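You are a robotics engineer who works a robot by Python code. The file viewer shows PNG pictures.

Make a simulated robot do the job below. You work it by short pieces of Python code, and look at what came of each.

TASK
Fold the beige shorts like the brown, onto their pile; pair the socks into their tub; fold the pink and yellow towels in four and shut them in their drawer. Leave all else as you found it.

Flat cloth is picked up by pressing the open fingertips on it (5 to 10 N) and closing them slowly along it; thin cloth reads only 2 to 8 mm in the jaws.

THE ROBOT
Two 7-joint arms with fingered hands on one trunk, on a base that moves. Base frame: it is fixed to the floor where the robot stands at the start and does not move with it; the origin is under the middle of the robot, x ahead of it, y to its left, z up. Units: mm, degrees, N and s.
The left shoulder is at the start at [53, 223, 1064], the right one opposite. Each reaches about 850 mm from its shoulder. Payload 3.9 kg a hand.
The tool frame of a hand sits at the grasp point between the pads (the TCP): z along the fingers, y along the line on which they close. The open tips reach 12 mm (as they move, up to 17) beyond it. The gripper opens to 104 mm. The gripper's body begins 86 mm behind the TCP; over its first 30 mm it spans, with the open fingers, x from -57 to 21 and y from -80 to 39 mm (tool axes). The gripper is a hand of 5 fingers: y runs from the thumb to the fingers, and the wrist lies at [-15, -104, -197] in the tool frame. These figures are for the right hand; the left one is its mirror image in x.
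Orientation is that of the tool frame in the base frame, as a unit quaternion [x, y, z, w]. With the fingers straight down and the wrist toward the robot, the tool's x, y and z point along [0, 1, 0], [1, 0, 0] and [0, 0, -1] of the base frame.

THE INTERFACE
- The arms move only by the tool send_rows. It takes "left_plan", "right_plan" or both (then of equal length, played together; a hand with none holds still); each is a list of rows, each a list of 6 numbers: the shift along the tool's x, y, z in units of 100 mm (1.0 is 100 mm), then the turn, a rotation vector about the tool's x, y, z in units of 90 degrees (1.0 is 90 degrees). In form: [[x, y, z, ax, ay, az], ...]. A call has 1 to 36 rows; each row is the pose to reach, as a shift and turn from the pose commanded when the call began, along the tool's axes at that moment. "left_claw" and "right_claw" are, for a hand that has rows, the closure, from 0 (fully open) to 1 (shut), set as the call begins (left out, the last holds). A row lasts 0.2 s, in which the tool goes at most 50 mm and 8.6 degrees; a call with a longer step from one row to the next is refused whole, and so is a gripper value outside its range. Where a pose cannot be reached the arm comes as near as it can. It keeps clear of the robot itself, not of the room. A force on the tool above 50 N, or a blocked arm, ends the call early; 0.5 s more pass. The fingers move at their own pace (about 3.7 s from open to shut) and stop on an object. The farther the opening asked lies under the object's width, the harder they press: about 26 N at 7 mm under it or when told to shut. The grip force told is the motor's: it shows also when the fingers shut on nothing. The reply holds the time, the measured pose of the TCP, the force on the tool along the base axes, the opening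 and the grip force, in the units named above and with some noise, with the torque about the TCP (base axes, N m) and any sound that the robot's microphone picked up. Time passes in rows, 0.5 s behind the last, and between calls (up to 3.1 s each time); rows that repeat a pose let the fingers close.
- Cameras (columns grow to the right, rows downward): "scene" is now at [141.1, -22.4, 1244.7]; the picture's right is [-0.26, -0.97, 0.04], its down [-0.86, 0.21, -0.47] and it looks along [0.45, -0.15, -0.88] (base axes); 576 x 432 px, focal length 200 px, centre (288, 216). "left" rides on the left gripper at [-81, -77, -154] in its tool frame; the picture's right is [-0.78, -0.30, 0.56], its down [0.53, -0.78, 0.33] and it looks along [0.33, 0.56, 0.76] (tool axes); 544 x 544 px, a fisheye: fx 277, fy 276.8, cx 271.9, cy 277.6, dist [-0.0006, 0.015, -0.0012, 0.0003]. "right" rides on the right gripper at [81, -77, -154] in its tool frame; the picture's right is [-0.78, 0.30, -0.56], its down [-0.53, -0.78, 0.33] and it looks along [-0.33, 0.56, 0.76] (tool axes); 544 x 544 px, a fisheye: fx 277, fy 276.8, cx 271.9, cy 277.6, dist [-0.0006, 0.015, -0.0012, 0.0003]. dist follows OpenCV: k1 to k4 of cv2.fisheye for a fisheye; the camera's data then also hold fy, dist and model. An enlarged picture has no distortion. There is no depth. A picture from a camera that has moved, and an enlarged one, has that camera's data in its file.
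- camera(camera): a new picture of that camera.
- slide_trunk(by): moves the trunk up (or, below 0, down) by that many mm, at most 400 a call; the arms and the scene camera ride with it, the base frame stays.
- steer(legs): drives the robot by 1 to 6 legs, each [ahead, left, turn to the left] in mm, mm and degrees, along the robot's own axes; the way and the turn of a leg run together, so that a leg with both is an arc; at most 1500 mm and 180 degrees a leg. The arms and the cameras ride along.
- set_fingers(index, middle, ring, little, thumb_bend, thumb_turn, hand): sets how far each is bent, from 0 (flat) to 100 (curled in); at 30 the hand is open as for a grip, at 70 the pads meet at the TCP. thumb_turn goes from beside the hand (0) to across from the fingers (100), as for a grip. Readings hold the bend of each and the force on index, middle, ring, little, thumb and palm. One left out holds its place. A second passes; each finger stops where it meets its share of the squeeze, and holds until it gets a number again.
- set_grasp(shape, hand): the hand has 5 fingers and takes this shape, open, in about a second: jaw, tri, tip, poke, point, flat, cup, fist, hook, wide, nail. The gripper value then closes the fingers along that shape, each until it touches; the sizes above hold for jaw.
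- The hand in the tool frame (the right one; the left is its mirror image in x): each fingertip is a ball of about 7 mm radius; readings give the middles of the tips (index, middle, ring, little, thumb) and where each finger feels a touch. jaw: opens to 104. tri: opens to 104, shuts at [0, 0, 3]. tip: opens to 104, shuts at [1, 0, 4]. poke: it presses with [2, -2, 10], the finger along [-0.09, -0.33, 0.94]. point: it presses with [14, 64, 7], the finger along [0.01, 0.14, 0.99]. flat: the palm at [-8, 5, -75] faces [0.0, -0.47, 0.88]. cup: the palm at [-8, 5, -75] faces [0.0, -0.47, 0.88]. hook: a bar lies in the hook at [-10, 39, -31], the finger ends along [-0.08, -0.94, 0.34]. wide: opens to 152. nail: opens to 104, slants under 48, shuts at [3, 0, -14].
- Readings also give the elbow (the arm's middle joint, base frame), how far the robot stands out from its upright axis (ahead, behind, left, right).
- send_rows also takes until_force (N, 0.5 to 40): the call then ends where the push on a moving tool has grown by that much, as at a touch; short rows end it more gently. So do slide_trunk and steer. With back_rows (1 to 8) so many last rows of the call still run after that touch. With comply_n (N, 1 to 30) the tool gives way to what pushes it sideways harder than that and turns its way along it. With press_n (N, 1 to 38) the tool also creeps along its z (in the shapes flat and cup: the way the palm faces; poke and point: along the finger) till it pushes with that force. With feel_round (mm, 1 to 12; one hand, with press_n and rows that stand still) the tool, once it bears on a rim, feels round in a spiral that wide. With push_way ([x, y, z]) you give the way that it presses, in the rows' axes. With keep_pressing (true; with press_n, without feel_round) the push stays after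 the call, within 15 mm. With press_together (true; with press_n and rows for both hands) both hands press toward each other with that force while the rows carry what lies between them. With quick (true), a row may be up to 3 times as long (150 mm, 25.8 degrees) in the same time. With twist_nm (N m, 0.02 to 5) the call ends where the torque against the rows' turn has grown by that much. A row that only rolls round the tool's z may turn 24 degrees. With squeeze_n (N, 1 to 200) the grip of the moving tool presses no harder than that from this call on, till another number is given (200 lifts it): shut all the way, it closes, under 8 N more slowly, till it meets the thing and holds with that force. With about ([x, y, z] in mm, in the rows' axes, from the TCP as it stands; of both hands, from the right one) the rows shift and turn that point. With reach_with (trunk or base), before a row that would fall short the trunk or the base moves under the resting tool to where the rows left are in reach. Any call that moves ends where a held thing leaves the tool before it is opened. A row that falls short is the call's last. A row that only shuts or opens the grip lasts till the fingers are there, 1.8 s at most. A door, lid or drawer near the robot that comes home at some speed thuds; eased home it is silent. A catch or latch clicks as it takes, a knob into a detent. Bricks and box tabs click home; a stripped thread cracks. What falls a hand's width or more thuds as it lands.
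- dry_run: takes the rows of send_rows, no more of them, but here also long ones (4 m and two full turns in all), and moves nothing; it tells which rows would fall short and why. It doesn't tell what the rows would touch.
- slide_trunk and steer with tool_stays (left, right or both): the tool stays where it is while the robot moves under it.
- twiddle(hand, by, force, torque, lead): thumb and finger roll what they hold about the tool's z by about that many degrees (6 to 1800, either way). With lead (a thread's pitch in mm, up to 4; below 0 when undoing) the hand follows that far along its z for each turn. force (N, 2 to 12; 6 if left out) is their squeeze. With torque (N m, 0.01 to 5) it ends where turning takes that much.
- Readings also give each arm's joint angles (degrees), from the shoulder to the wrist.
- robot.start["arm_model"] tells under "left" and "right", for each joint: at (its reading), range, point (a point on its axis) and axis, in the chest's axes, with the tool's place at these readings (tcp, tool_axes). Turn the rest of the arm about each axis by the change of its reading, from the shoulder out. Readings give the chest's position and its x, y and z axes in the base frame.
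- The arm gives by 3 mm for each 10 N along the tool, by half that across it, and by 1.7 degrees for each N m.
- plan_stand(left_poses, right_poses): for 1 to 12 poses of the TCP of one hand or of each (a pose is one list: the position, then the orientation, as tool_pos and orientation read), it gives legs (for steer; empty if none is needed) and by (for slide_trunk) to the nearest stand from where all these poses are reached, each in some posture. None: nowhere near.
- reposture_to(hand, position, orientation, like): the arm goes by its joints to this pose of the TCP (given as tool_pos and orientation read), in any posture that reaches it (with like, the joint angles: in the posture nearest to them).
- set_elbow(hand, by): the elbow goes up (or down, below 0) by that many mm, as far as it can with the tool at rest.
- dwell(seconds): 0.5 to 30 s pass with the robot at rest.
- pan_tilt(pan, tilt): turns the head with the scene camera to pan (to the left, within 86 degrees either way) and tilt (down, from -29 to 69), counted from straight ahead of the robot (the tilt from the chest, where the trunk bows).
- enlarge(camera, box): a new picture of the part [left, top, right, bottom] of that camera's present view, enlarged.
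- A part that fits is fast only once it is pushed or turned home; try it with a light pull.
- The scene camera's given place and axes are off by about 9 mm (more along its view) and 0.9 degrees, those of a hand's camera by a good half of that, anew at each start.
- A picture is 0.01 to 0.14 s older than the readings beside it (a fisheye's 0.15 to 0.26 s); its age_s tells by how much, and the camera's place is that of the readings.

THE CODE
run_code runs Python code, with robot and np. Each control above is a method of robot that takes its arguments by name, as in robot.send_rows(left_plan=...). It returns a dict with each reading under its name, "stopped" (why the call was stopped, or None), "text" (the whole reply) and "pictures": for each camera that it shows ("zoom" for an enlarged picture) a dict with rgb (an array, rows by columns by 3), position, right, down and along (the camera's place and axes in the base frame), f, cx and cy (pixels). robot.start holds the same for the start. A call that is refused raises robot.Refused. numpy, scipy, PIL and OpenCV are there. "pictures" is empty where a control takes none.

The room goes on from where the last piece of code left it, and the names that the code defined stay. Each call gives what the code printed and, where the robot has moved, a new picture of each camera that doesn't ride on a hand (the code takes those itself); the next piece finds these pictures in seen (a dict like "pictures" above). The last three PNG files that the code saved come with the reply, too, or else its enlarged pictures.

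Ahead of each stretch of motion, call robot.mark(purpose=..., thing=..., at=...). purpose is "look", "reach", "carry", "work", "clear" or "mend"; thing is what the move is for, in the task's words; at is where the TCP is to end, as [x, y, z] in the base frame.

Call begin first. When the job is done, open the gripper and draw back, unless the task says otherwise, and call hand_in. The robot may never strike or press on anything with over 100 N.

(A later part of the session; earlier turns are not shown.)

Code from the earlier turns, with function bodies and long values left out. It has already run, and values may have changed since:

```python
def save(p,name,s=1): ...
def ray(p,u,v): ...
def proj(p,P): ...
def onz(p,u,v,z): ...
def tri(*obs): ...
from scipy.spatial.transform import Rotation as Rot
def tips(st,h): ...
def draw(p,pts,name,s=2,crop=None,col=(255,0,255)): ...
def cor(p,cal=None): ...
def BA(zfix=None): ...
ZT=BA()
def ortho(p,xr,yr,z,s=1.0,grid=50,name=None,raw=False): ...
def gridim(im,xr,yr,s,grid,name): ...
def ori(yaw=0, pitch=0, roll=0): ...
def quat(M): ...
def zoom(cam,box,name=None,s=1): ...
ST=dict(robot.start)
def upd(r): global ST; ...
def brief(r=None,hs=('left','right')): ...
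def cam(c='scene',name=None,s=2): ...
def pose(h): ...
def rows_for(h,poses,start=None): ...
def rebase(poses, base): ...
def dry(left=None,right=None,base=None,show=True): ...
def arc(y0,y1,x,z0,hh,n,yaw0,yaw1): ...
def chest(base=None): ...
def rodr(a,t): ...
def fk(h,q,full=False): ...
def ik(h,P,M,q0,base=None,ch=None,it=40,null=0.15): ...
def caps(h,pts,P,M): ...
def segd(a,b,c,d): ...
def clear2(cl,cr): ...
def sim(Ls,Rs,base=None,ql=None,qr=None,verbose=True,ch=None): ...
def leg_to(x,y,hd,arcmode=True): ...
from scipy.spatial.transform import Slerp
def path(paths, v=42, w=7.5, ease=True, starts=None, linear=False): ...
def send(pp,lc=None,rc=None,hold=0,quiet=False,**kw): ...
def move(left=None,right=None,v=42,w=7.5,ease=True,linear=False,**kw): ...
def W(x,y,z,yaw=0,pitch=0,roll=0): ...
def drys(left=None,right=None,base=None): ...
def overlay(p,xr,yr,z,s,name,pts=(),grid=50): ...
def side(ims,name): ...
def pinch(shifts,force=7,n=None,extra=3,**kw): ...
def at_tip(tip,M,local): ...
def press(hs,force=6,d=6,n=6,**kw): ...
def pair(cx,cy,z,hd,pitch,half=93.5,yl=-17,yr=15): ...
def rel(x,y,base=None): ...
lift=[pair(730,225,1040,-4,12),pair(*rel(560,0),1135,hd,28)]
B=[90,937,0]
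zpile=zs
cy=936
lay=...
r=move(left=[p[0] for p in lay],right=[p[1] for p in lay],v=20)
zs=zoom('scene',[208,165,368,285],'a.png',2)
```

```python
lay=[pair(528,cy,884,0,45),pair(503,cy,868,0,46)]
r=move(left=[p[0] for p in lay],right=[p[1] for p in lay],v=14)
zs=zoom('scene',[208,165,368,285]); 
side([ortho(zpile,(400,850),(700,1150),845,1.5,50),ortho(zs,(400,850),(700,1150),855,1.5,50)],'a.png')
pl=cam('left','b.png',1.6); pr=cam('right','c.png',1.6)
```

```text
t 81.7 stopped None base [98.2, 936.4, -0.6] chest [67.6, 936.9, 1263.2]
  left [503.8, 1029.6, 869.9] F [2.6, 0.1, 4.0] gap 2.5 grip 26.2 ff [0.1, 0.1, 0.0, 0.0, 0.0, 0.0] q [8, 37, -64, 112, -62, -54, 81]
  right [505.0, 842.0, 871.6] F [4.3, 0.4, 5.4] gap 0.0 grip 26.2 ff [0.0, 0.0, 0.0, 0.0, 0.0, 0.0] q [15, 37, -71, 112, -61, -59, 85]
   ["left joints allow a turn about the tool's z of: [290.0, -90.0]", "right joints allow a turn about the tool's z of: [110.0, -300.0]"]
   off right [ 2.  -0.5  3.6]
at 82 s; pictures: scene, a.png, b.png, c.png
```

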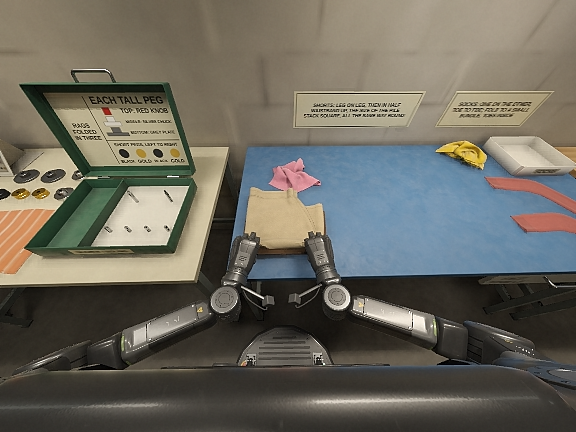

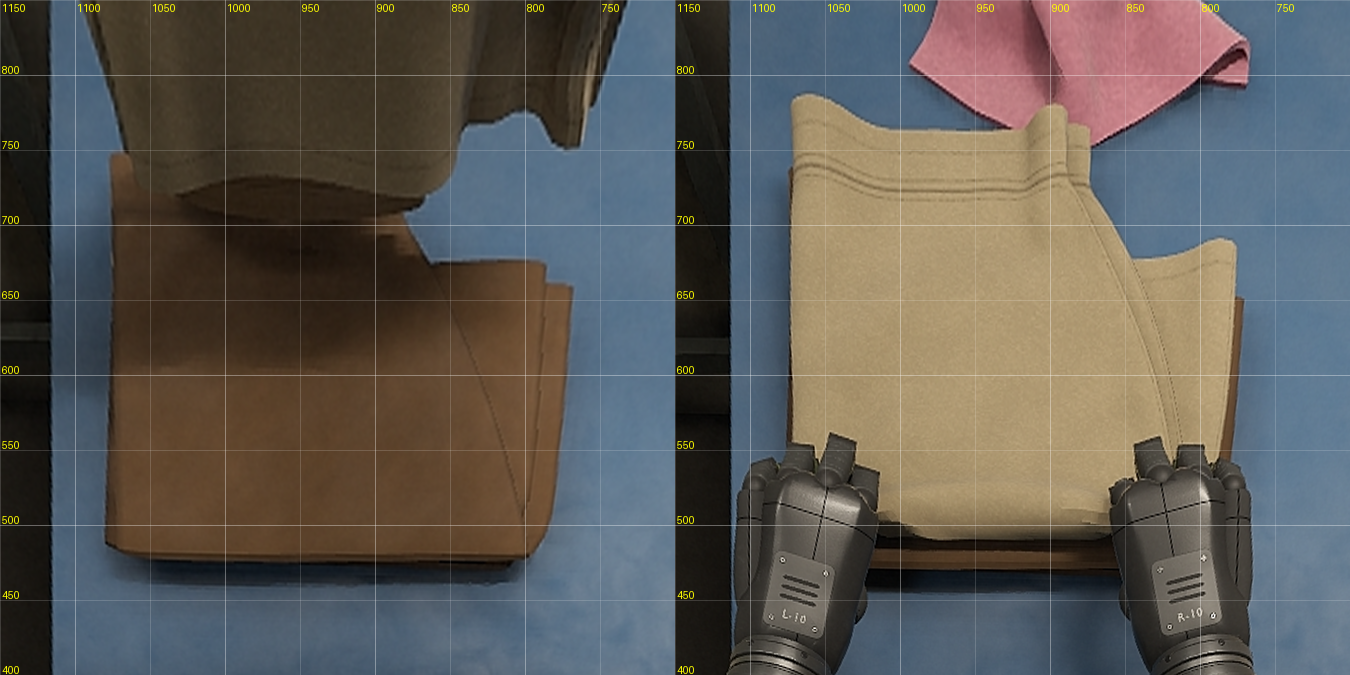

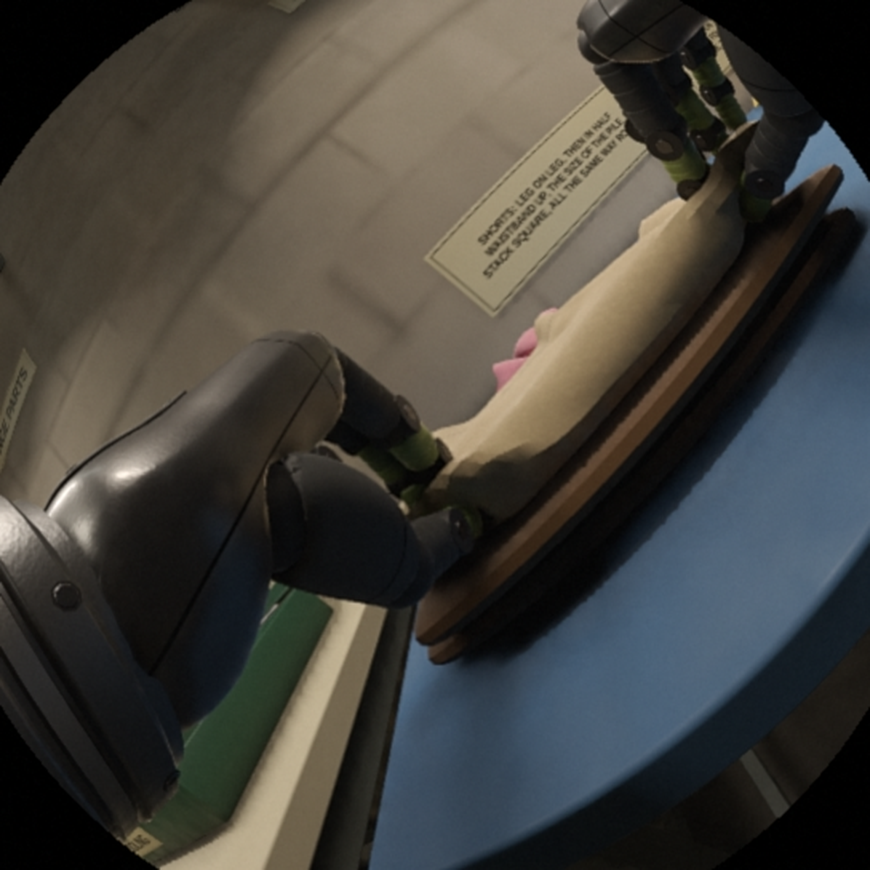

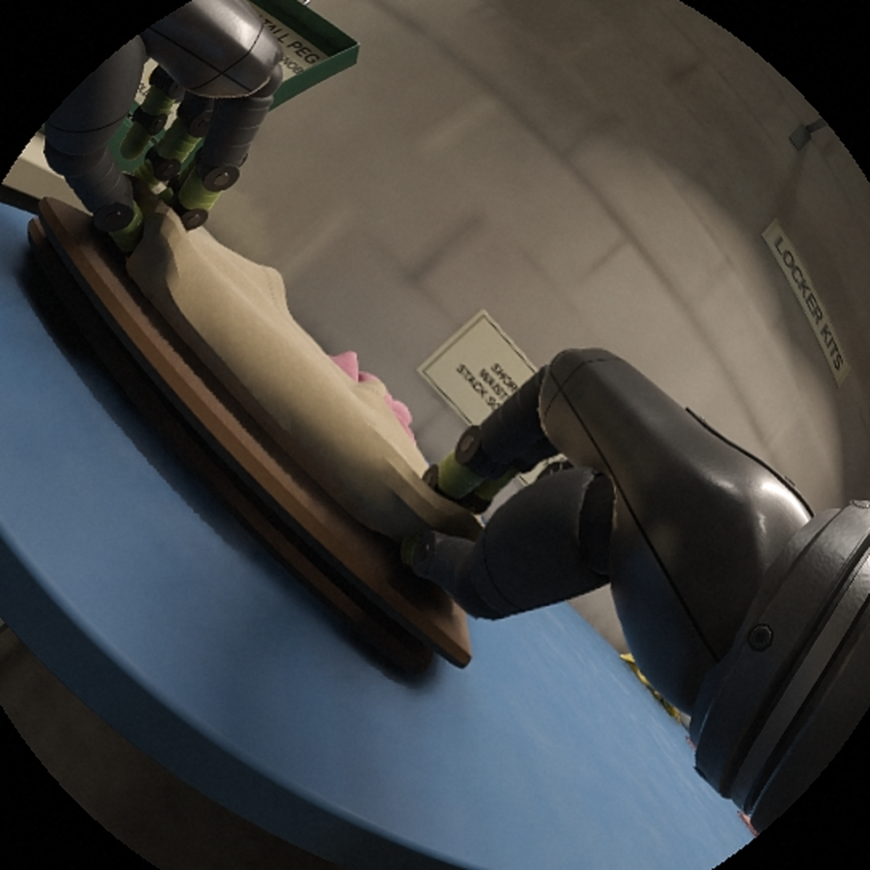

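```python
lay=[pair(495,cy+2,874,0,46)]
r=move(left=[p[0] for p in lay],right=[p[1] for p in lay],v=8,quiet=True)
robot.mark(purpose="clear", thing="beige shorts on the pile", at=[430,938,960])
pp={}
for h in('left','right'):
    P,M=pose(h); op=[(P+M[:,1]*22*(i+1)/8+[-0.5*i,0,0],M) for i in range(8)]
    P2=op[-1][0]
    pp[h]=op+path({h:[(P2+[-45,0,4],M),(P2+[-75,0,70],M)]},v=18,starts={h:op[-1]})[h]
n=min(len(p) for p in pp.values()); pp={h:p[:n-1]+[p[-1]] for h,p in pp.items()}
r=send(pp,lc=0.55,rc=0.55)
zs=zoom('scene',[218,165,358,270],'b.png',2)
side([ortho(zpile,(400,850),(700,1150),848,1.5,50),ortho(zs,(400,850),(700,1150),860,1.5,50)],'a.png')
pl=cam('left','c.png',1.6)
```

```text
t 87.3 stopped None base [98.1, 936.4, -0.6] chest [66.6, 936.8, 1262.9]
  left [431.5, 1024.4, 956.6] F [-0.4, 0.4, -0.5] gap 47.4 grip 0.0 ff [0.1, 0.0, 0.0, 0.1, 0.0, 0.0] q [3, 40, -65, 135, -58, -65, 64]
  right [430.3, 851.0, 956.2] F [0.2, 0.0, -0.5] gap 48.0 grip 0.0 ff [0.0, 0.1, 0.1, 0.0, 0.0, 0.0] q [10, 41, -73, 134, -58, -70, 69]
   ["left joints allow a turn about the tool's z of: [290.0, -60.0]", "right joints allow a turn about the tool's z of: [70.0, -290.0]"]
at 87 s; pictures: scene, b.png, a.png, c.png
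```

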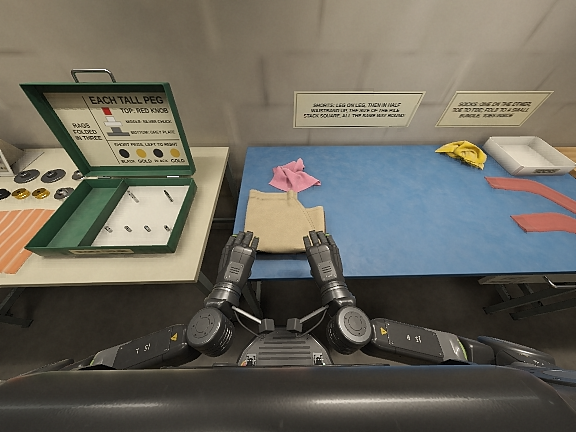

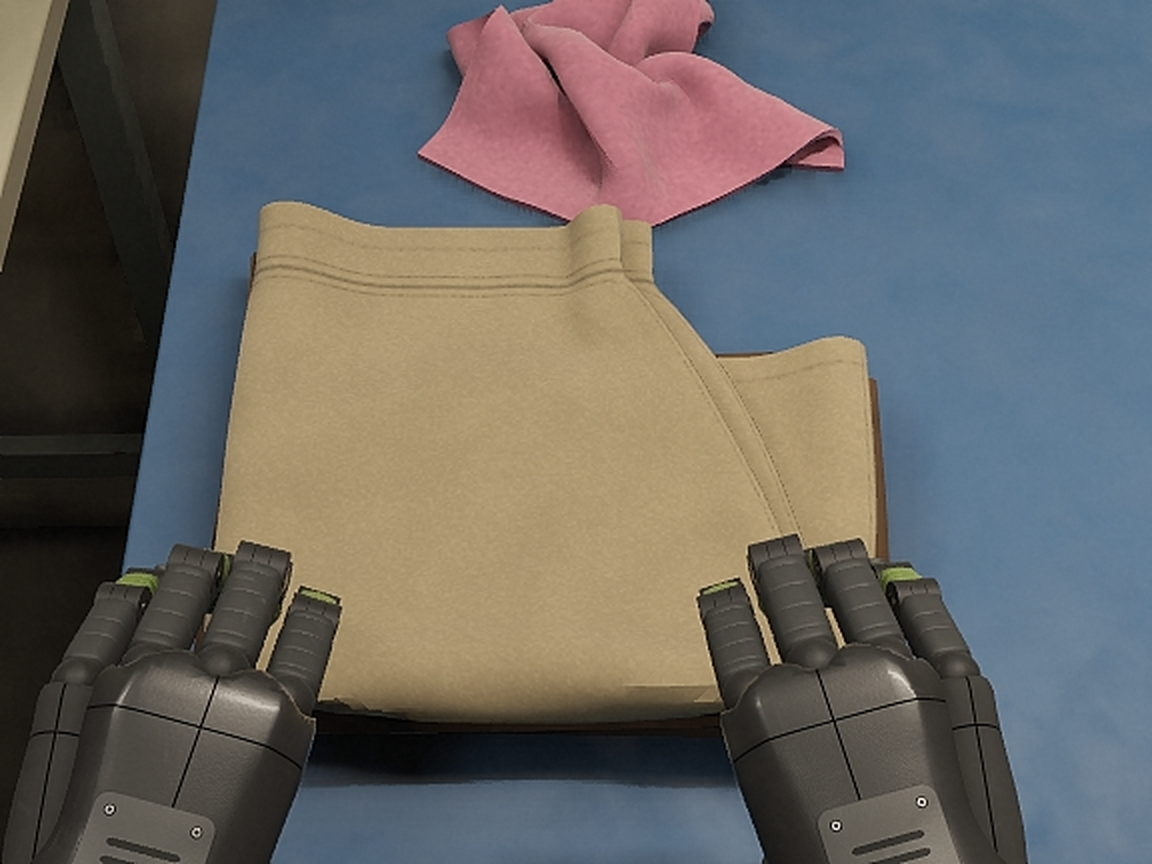

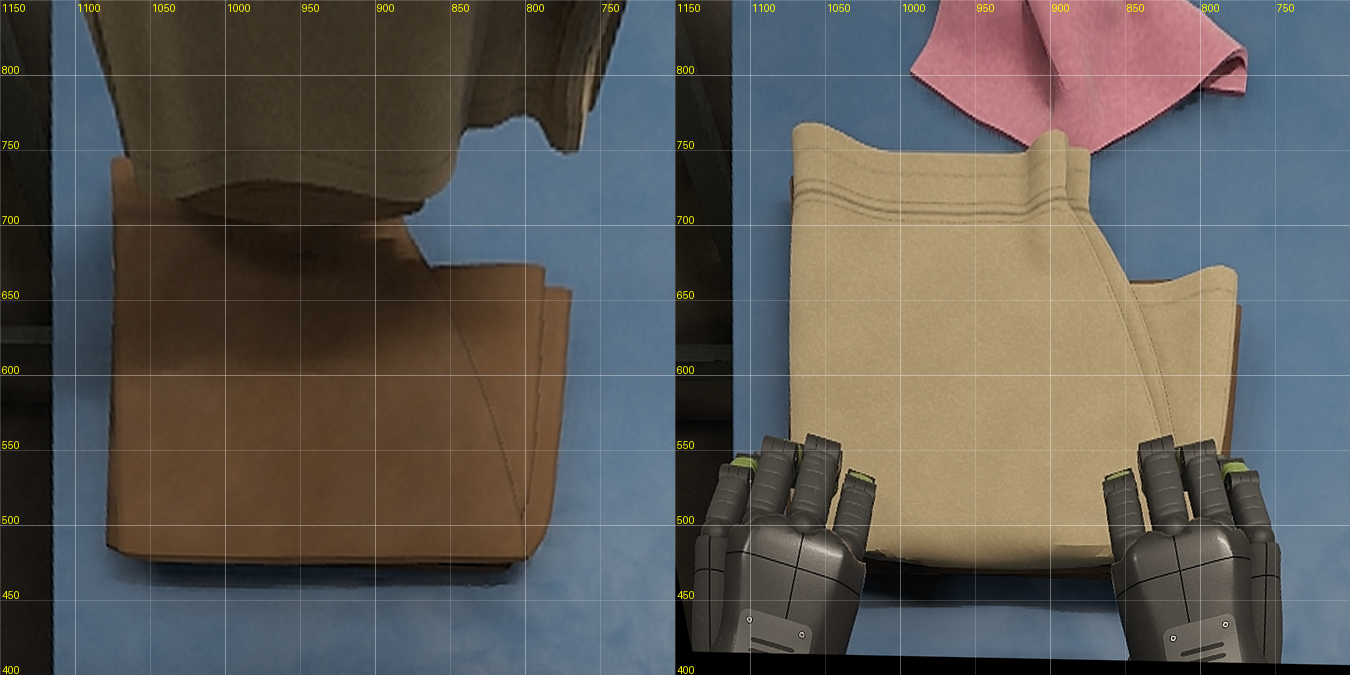

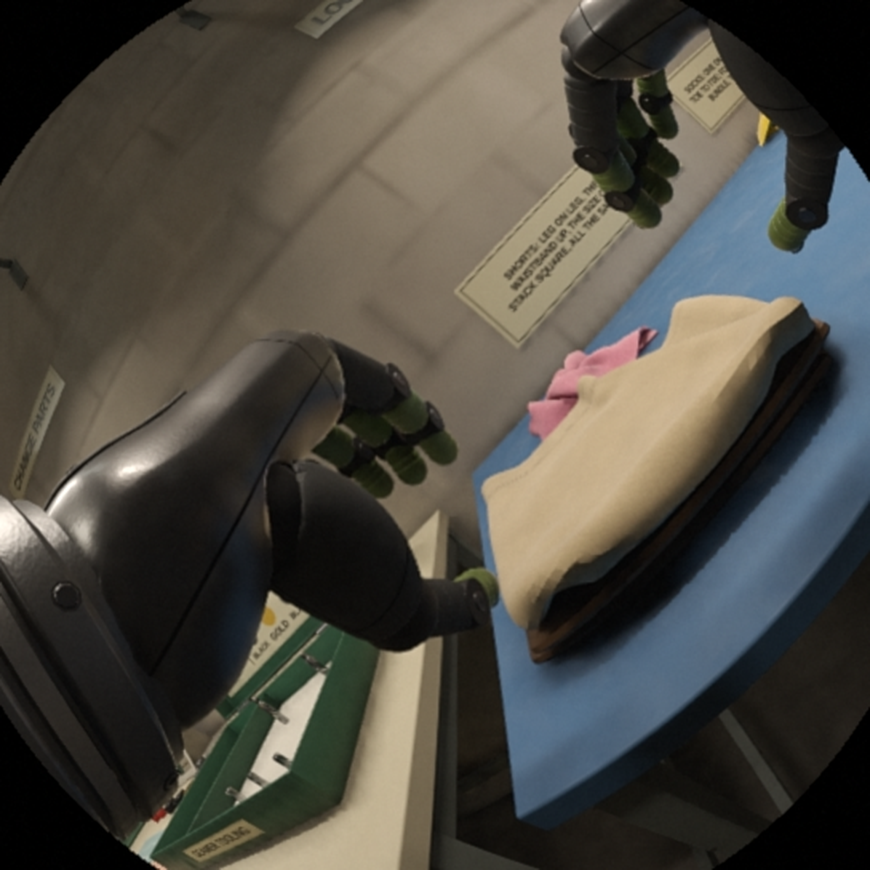

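```python
zpk1=zoom('scene',[258,148,333,204],'a.png',2)
for P in([1000,-310,880],[1100,-200,880],[1100,-100,880],[1150,0,880]):
    print(P,robot.plan_stand(right_poses=[P+quat(ori(0,0))])['text'].replace('\n',' '))
qn=[40,50,-50,100,45,-70,20]
for B in([150,-150,0],[200,-150,0],[250,-150,0]):
    Ls=[W(832,-72,832,-95),W(600,-40,836,-85),W(600,-40,836,-85),W(600,-40,836,-85)]
    Rs=[W(655,-305,832,32),W(470,-300,836,42),W(480,-300,900,50),W(600,-140,860,60)]
    print(B,sim(Ls[:3],Rs[:3],B,qn,qn,verbose=B[0]==200), sim(None,[Rs[3],W(980,-300,870,0,30)],B,qn,qn,verbose=False), sim([W(600,-20,836,-85),W(560,-230,860,-100)],None,B,qn,qn,verbose=False))
```

```text
[1000, -310, 880] legs: [[300.0, -900.0, 0.0], [0.0, 0.0, 15.0]] by: 0.0
[1100, -200, 880] legs: [[300.0, -900.0, 0.0], [0.0, 0.0, 30.0]] by: 0.0
[1100, -100, 880] legs: [[300.0, -825.0, 0.0], [0.0, 0.0, 30.0]] by: 0.0
[1150, 0, 880] legs: [[300.0, -675.0, 0.0], [0.0, 0.0, 30.0]] by: 0.0
[150, -150, 0] (np.float64(117.9), np.float64(16.4), np.float64(214.0)) (np.float64(109.0), np.float64(3.0), np.float64(999.0)) (np.float64(0.0), np.float64(33.3), np.float64(999.0))
0 l e65 q[68, -3, -52, 3, 88, -73, -102] el[514, 39, 1153] r e0 q[32, 42, -54, 100, 39, -52, 17] el[351, -577, 1052]  clr 216
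1 l e1398 q[169, -22, -37, 3, 101, -114, -171] el[248, -59, 1560] r e0 q[10, 58, -55, 130, 23, -50, 27] el[252, -640, 1080]  clr 214
2 l e1436 q[169, -22, -63, 3, 75, -93, -171] el[255, -65, 1557] r e0 q[21, 62, -55, 136, 40, -54, 18] el[279, -655, 1114]  clr 215
[200, -150, 0] (np.float64(1435.9), np.float64(1.0), np.float64(214.0)) (np.float64(17.4), np.float64(4.4), np.float64(999.0)) (np.float64(0.0), np.float64(37.4), np.float64(999.0))
[250, -150, 0] (np.float64(1446.9), np.float64(1.0), np.float64(214.0)) (np.float64(0.0), np.float64(29.2), np.float64(999.0)) (np.float64(0.0), np.float64(39.5), np.float64(999.0))
at 87 s; pictures: scene, a.png
```

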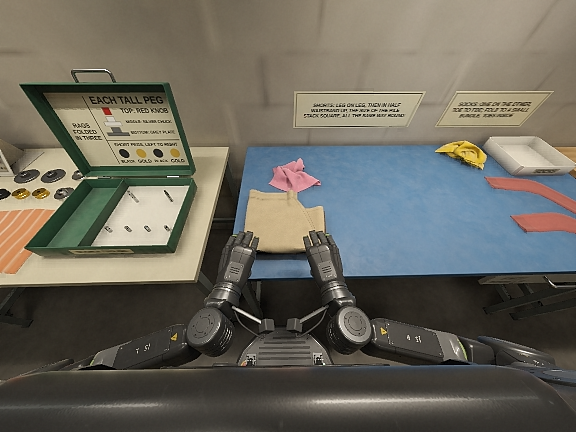

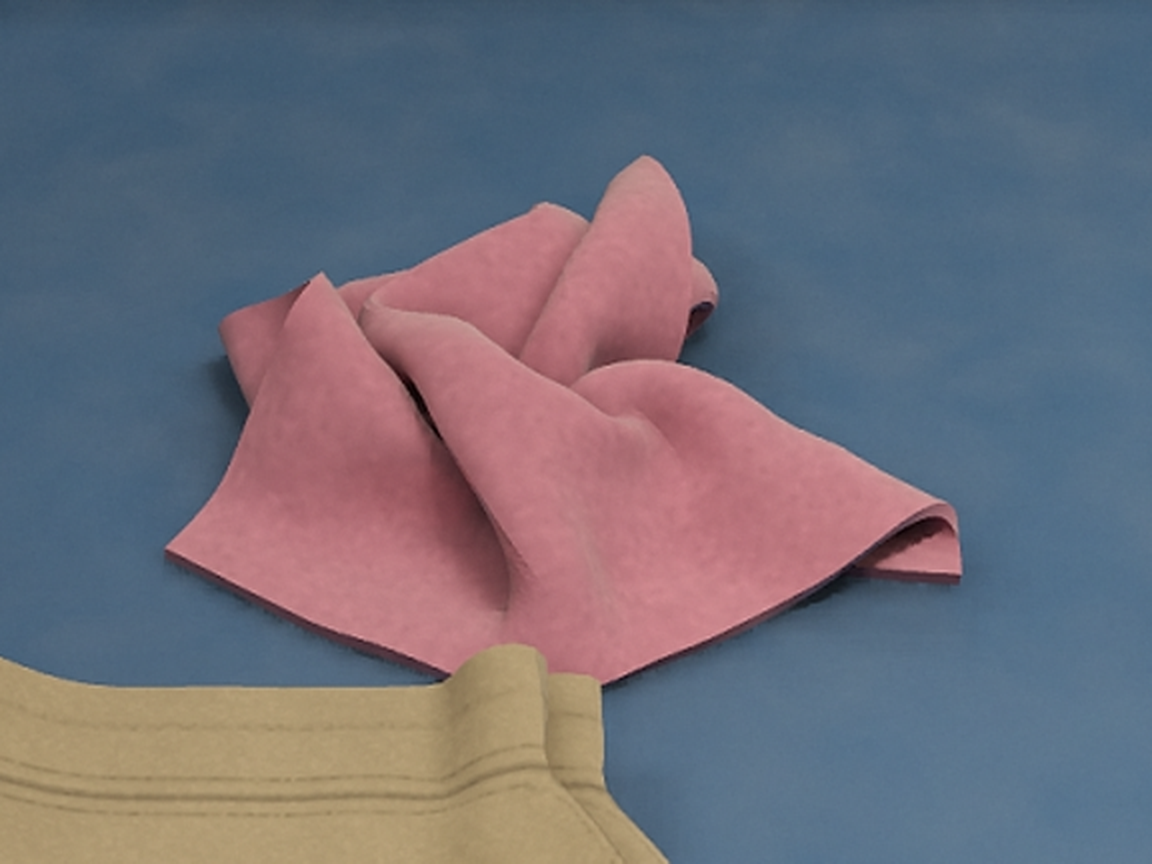

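```python
for B in([270,-120,0],[290,-120,0],[290,-120,-8],[270,-100,-10]):
    Ls=[W(832,-72,880,-88),W(832,-72,832,-88),W(600,-60,836,-82),W(600,-60,836,-82)]
    Rs=[W(655,-305,880,32),W(655,-305,832,32),W(490,-280,836,42),W(480,-290,900,45)]
    print(B,sim(Ls,Rs,B,qn,qn,verbose=B[2]==-8), sim(None,[W(600,-140,860,60),W(1000,-300,870,0,30)],B,qn,qn,verbose=False), sim([W(600,-20,836,-85),W(560,-230,860,-100)],None,B,qn,qn,verbose=False))
```

```text
[270, -120, 0] (np.float64(44.0), np.float64(1.0), np.float64(170.0)) (np.float64(0.0), np.float64(27.4), np.float64(999.0)) (np.float64(0.0), np.float64(35.6), np.float64(999.0))
[290, -120, 0] (np.float64(73.3), np.float64(1.0), np.float64(170.0)) (np.float64(0.0), np.float64(24.0), np.float64(999.0)) (np.float64(0.0), np.float64(31.9), np.float64(999.0))
0 l e0 q[52, 26, -53, 65, 84, -68, -58] el[589, 197, 1089] r e0 q[31, 48, -55, 118, 40, -58, 20] el[362, -589, 1072]  clr 217
1 l e0 q[48, 23, -51, 58, 81, -66, -65] el[580, 179, 1068] r e0 q[26, 46, -56, 111, 37, -52, 17] el[352, -577, 1053]  clr 217
2 l e0 q[23, 47, -56, 118, 57, -54, -21] el[461, 314, 1052] r e0 q[7, 58, -59, 135, 19, -49, 23] el[261, -613, 1080]  clr 170
3 l e0 q[24, 48, -57, 118, 57, -53, -20] el[464, 315, 1055] r e27 q[12, 66, -56, 143, 29, -53, 22] el[266, -637, 1122]  clr 190
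[290, -120, -8] (np.float64(26.6), np.float64(1.0), np.float64(170.0)) (np.float64(0.0), np.float64(23.9), np.float64(999.0)) (np.float64(0.0), np.float64(26.3), np.float64(999.0))
[270, -100, -10] (np.float64(0.0), np.float64(3.1), np.float64(170.0)) (np.float64(3.9), np.float64(5.4), np.float64(999.0)) (np.float64(0.0), np.float64(28.7), np.float64(999.0))
at 87 s; pictures: none, as the robot has not moved
```

```python
robot.mark(purpose="reach", thing="socks", at=[600,-150,956])
r=upd(robot.steer(legs=[leg_to(272,-98,-10)])); brief(r)
zs=zoom('scene',[168,130,448,340]); 
ortho(zs,(380,1180),(-520,200),ZT+3,1.3,50,'a.png')
zy1=zoom('scene',[185,160,265,220],'b.png',2)
```

```text
t 93.0 stopped None base [257.9, -100.4, -11.1] chest [224.7, -92.2, 1262.9]
  left [599.6, -72.6, 956.5] F [-0.1, 0.6, -0.1] gap 47.4 grip 0.0 ff [0.1, 0.0, 0.0, 0.1, 0.1, 0.1] q [3, 40, -65, 135, -58, -65, 64]
  right [566.6, -243.1, 956.4] F [0.0, 0.1, -0.5] gap 48.0 grip 0.0 ff [0.1, 0.0, 0.0, 0.0, 0.1, 0.0] q [10, 41, -73, 134, -58, -70, 69]
at 93 s; pictures: scene, a.png, b.png
```

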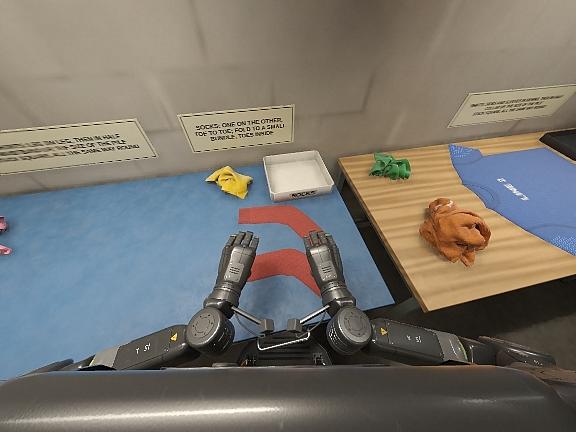

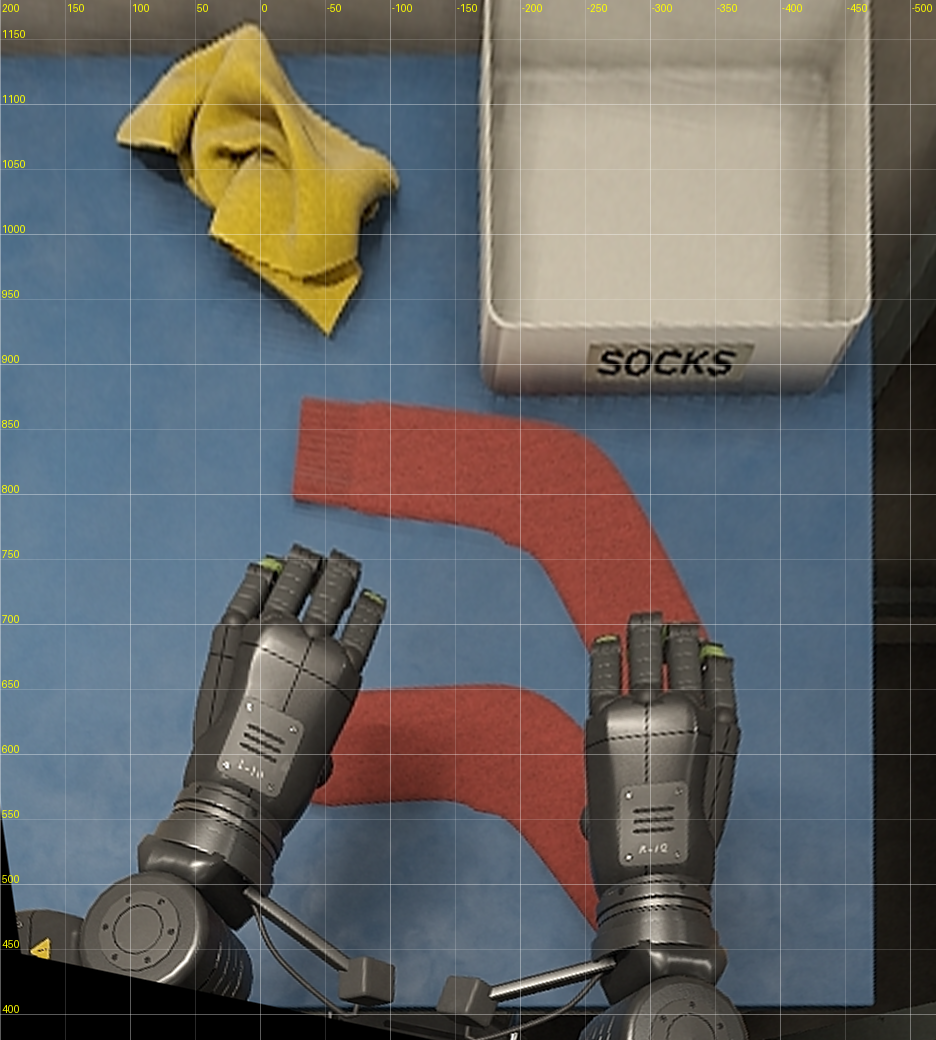

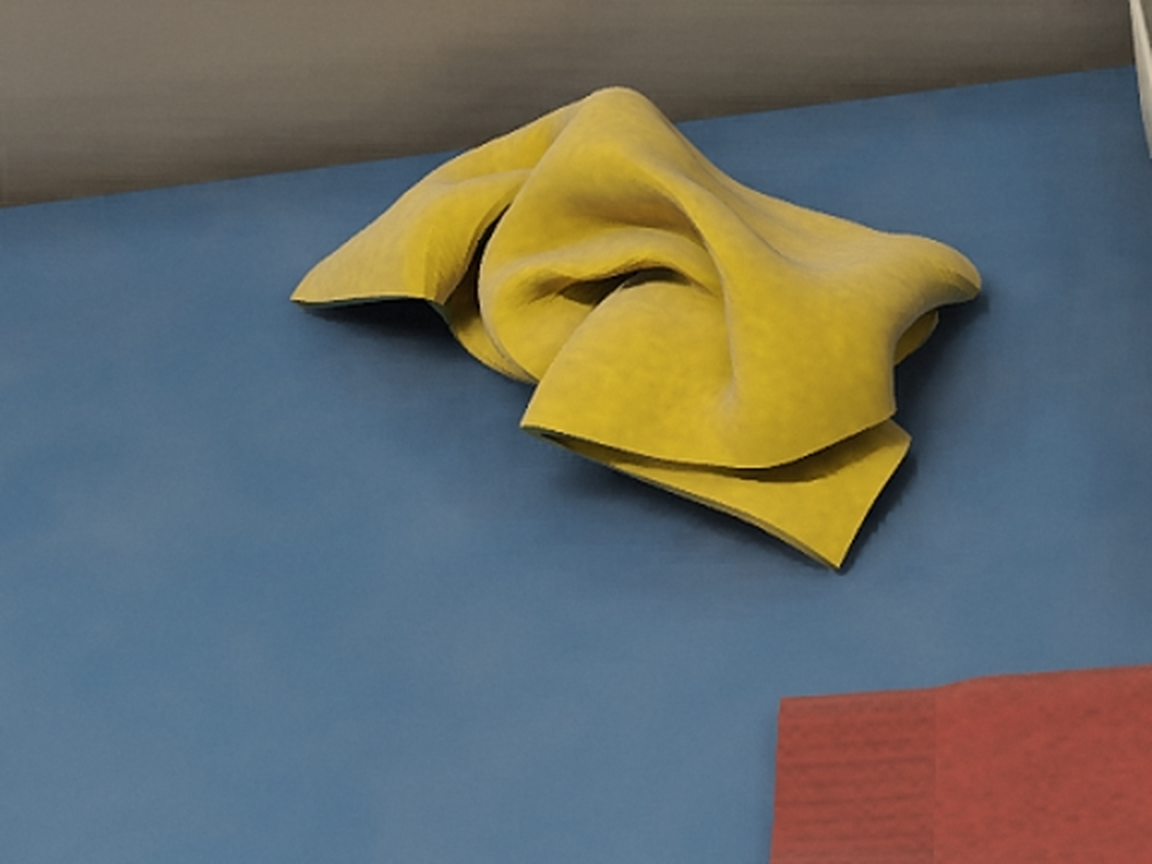

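```python
A2=np.array([[796,-26],[873,-32],[603,-314],[623,-354]],float); A1=np.array([[560,1],[639,8],[421,-315],[447,-351]],float)
def rigid(A,Bp):
    a=A-A.mean(0); b=Bp-Bp.mean(0); th=np.arctan2((a[:,0]*b[:,1]-a[:,1]*b[:,0]).sum(),(a*b).sum())
    Q=Rot.from_euler('z',th).as_matrix(); t=np.r_[Bp.mean(0),0]-Q@np.r_[A.mean(0),0]
    return Q,t,np.degrees(th)
Qs,ts,th=rigid(A2,A1); print(th)
Lg=W(826,-73,850,-92); Rg=W(659,-302,850,31)
tf=lambda p,dz=0:(Qs@p[0]+ts+[0,0,dz],Qs@p[1])
print(tf(Lg)[0],tf(Rg)[0])
Lw=[W(740,-30,945,-55,20),W(820,-65,890,-88,3),Lg]; Rw=[W(620,-290,940,22,22),W(655,-302,885,31,3),Rg]
drys(Lw+[(Lg[0]-[0,0,18],Lg[1]),tf(Lg,20),tf(Lg,-15)],Rw+[(Rg[0]-[0,0,18],Rg[1]),tf(Rg,20),tf(Rg,-15)])
print(sim(Lw,Rw))
```

```text
9.85495819584966
[598.92094055 -39.85044602 850.        ] [ 473.57957171 -294.05418568  850.        ]
every row is in reach
0 l e0 q[49, 60, -72, 111, 54, -24, 13] el[495, 364, 1151] r e0 q[28, 57, -59, 129, 12, -42, 48] el[268, -596, 1097]  clr 233
1 l e0 q[55, 29, -57, 62, 91, -65, -60] el[577, 214, 1104] r e0 q[42, 47, -65, 110, 46, -50, 18] el[337, -573, 1095]  clr 217
2 l e0 q[53, 21, -50, 50, 83, -69, -70] el[578, 170, 1087] r e0 q[37, 43, -61, 104, 45, -52, 13] el[338, -554, 1069]  clr 208
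(np.float64(0.0), np.float64(15.4), np.float64(208.0))
at 93 s; pictures: scene
```

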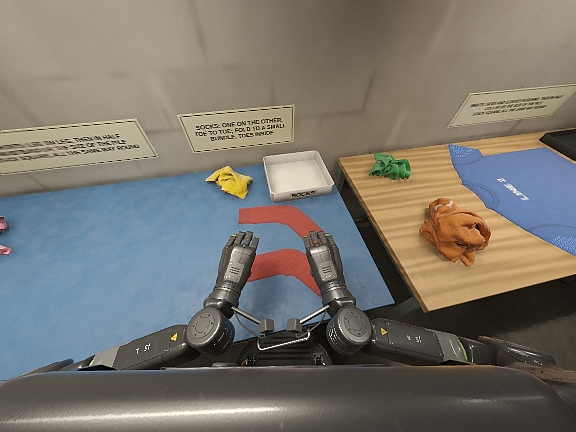

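```python
robot.mark(purpose="reach", thing="far sock, cuff and toe", at=[659,-302,850])
r=move(left=Lw,right=Rw,lc=0.5,rc=0.5)
pl=cam('left'); pr=cam('right')
side([overlay(pl,(720,940),(-200,20),ZT+3,2.5,None,tips(ST,'left')),overlay(pr,(550,770),(-410,-190),ZT+3,2.5,None,tips(ST,'right'))],'a.png')
zs=zoom('scene',[208,180,388,315]); ortho(zs,(400,900),(-420,60),ZT+3,1.6,50,'b.png')
```

```text
t 97.2 stopped None base [257.9, -100.4, -11.1] chest [228.2, -93.8, 1263.7]
  left [825.8, -73.6, 850.0] F [-0.2, 0.2, 0.2] gap 51.8 grip 0.1 ff [0.0, 0.1, 0.0, 0.0, 0.0, 0.1] q [70, 27, -94, 52, 121, -52, -73]
  right [658.5, -302.1, 849.7] F [-0.2, 0.2, -0.5] gap 51.4 grip 0.0 ff [0.0, 0.1, 0.0, 0.0, 0.0, 0.1] q [56, 47, -86, 105, 45, -42, 28]
   ["left joints allow a turn about the tool's z of: [20.0, -30.0]", "right joints allow a turn about the tool's z of: [100.0, -180.0]"]
at 97 s; pictures: scene, a.png, b.png
```

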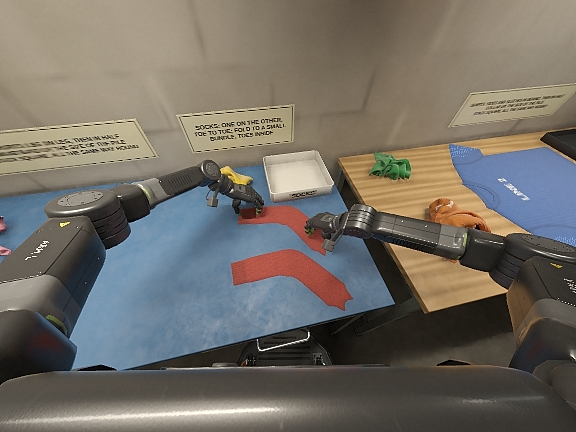

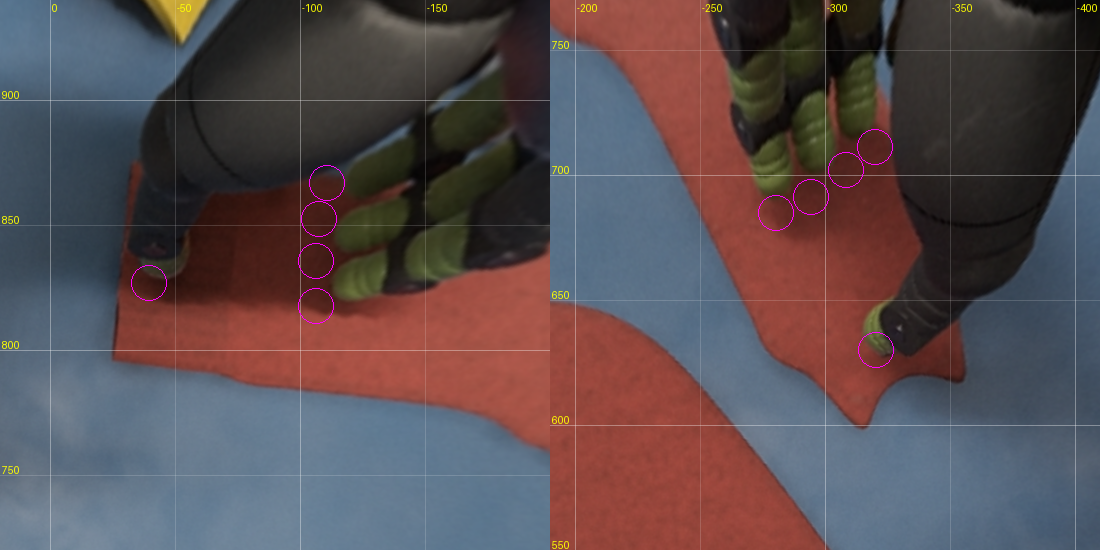

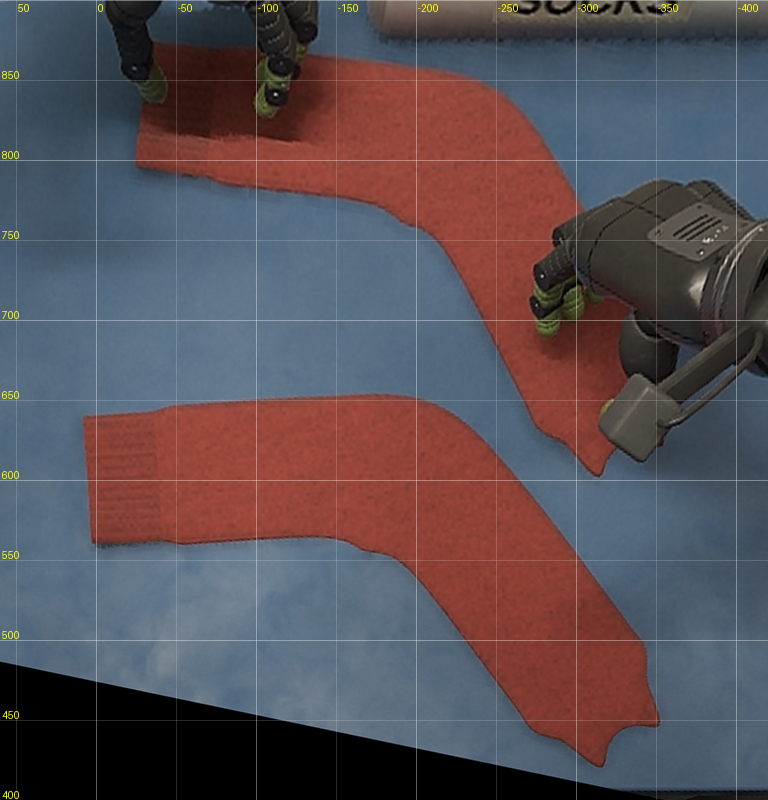

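```python
robot.mark(purpose="work", thing="far sock: pinch cuff and toe", at=[680,-289,832])
r=press(['left','right'],7,9,6,lc=0.5,rc=0.5)
P0={h:pose(h) for h in('left','right')}
r=pinch({h:pose(h)[1][:,1]*25*[1,1,0] for h in('left','right')},force=7)
print(r['left_fingertips'],r['right_fingertips'])
G={h:pose(h) for h in('left','right')}
pl=cam('left','b.png',1.5); pr=cam('right','c.png',1.5)
```

```text
t 99.0 stopped None base [257.9, -100.4, -11.1] chest [226.0, -93.5, 1263.7]
  left [826.2, -74.3, 833.4] F [-0.4, 0.2, 8.0] gap 52.4 grip 0.0 ff [0.1, 0.1, 0.0, 0.0, 0.1, 0.1] q [68, 25, -92, 48, 121, -52, -76]
  right [659.8, -301.4, 831.9] F [-0.7, -0.5, 9.3] gap 51.6 grip 0.1 ff [0.0, 0.1, 0.1, 0.0, 0.0, 0.0] q [54, 46, -86, 102, 43, -40, 27]
   ['left_mean force: [-0.45, 0.49, 5.29]', 'right_mean force: [-0.58, -0.48, 5.55]', "left joints allow a turn about the tool's z of: [20.0, -30.0]", "right joints allow a turn about the tool's z of: [110.0, -180.0]"]
   off left [ 0.4 -0.7 -7.6]
   off right [ 1.3  0.7 -8.8]
t 102.0 stopped None base [257.9, -100.4, -11.1] chest [226.7, -93.7, 1263.7]
  left [825.6, -99.5, 833.8] F [-0.5, 0.4, 6.9] gap 0.0 grip 26.4 ff [0.0, 0.0, 0.1, 0.1, 0.0, 0.1] q [68, 21, -92, 46, 120, -52, -74]
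  right [681.2, -289.3, 832.0] F [0.3, 0.7, 5.8] gap 0.0 grip 26.5 ff [0.1, 0.0, 0.1, 0.0, 0.0, 0.0] q [55, 42, -86, 98, 45, -40, 26]
   ['left_mean force: [-0.6, 0.31, 7.62]', 'right_mean force: [-0.77, -0.02, 7.28]', "left joints allow a turn about the tool's z of: [20.0, -30.0]", "right joints allow a turn about the tool's z of: [110.0, -170.0]"]
[[-4.9, 3.7, 3.4], [11.5, 2.9, 3.9], [28.1, 0.0, -0.6], [41.9, 1.6, -12.4], [1.4, -11.0, 3.7]] [[6.8, 1.8, 4.3], [-7.6, 1.7, 4.2], [-27.6, -0.5, 0.4], [-43.0, 2.1, -13.5], [-0.4, -9.1, 2.6]]
at 102 s; pictures: scene, b.png, c.png
```

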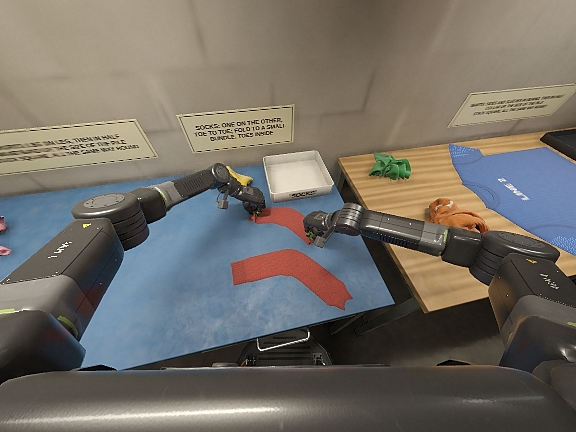

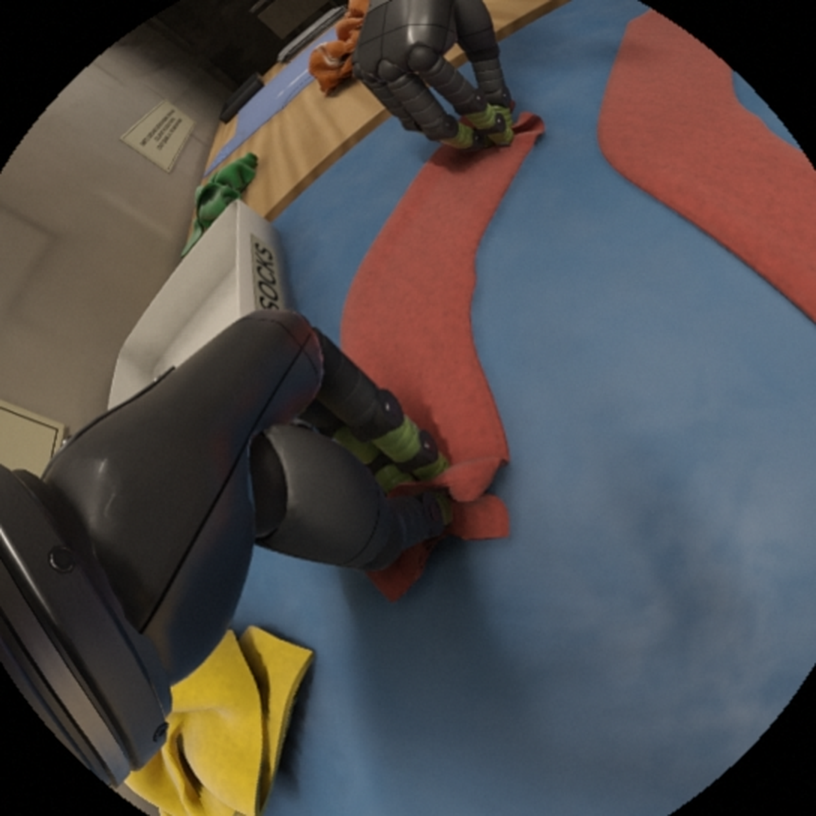

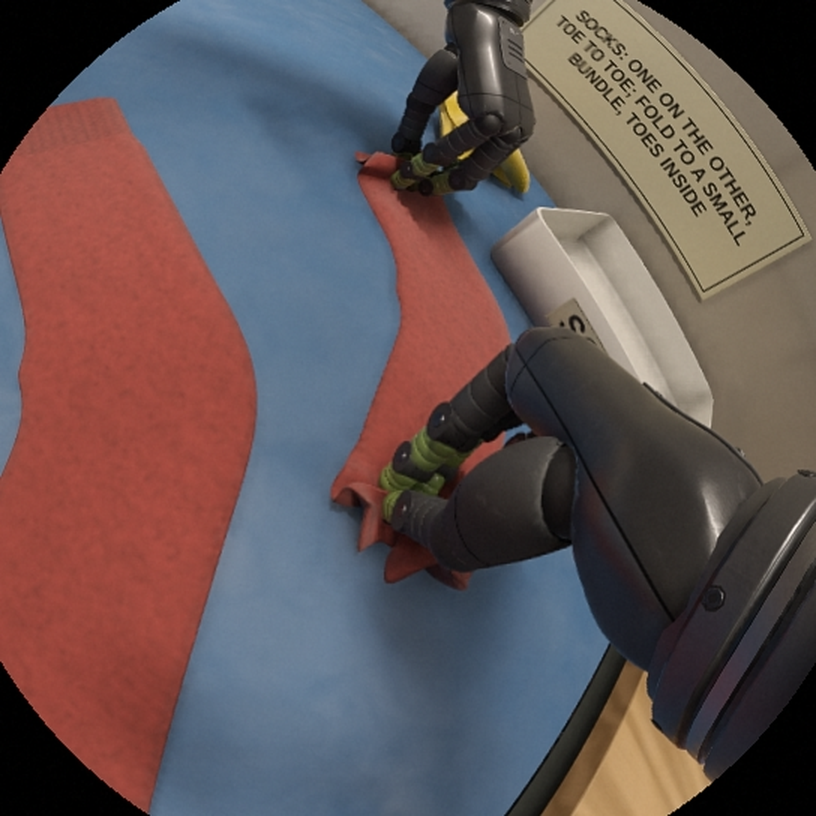

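```python
def lerp(a,b,s,d=(0,0,0)):
    return (a[0]*(1-s)+b[0]*s+np.array(d,float),Slerp([0,1],Rot.from_matrix([a[1],b[1]]))(s).as_matrix())
E={h:tf(G[h]) for h in G}
nrm=np.array([0.88,-0.47,0])
wp={h:[lerp(G[h],E[h],0.15,(0,0,55)),lerp(G[h],E[h],0.45,(0,-12,88)),lerp(G[h],E[h],1,nrm*65+[0,0,62]),lerp(G[h],E[h],1,nrm*0+[0,0,12])] for h in G}
drys(wp['left'],wp['right'])
robot.mark(purpose="carry", thing="far sock onto the near sock", at=E['right'][0].round().tolist())
r=move(left=wp['left'],right=wp['right'],v=22)
zs=zoom('scene',[208,205,388,340],'a.png',1.8)
pl=cam('left','b.png',1.5); pr=cam('right','c.png',1.5)
```

```text
every row is in reach
t 108.5 stopped None base [257.9, -100.4, -11.1] chest [226.6, -93.5, 1262.1]
  left [602.4, -64.8, 841.7] F [-0.5, -0.4, -0.1] gap 0.0 grip 26.0 ff [0.1, 0.1, 0.0, 0.0, 0.0, 0.1] q [73, 48, -114, 114, 57, -26, 8]
  right [492.6, -278.3, 841.5] F [-0.2, 0.5, -0.1] gap 0.0 grip 26.1 ff [0.1, 0.0, 0.1, 0.0, 0.1, 0.0] q [41, 61, -88, 130, 24, -43, 34]
   ["left joints allow a turn about the tool's z of: [10.0, -110.0]", "right joints allow a turn about the tool's z of: [110.0, -260.0]"]
   off left [-0.7  1.2 -4.1]
at 109 s; pictures: scene, a.png, b.png, c.png
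```

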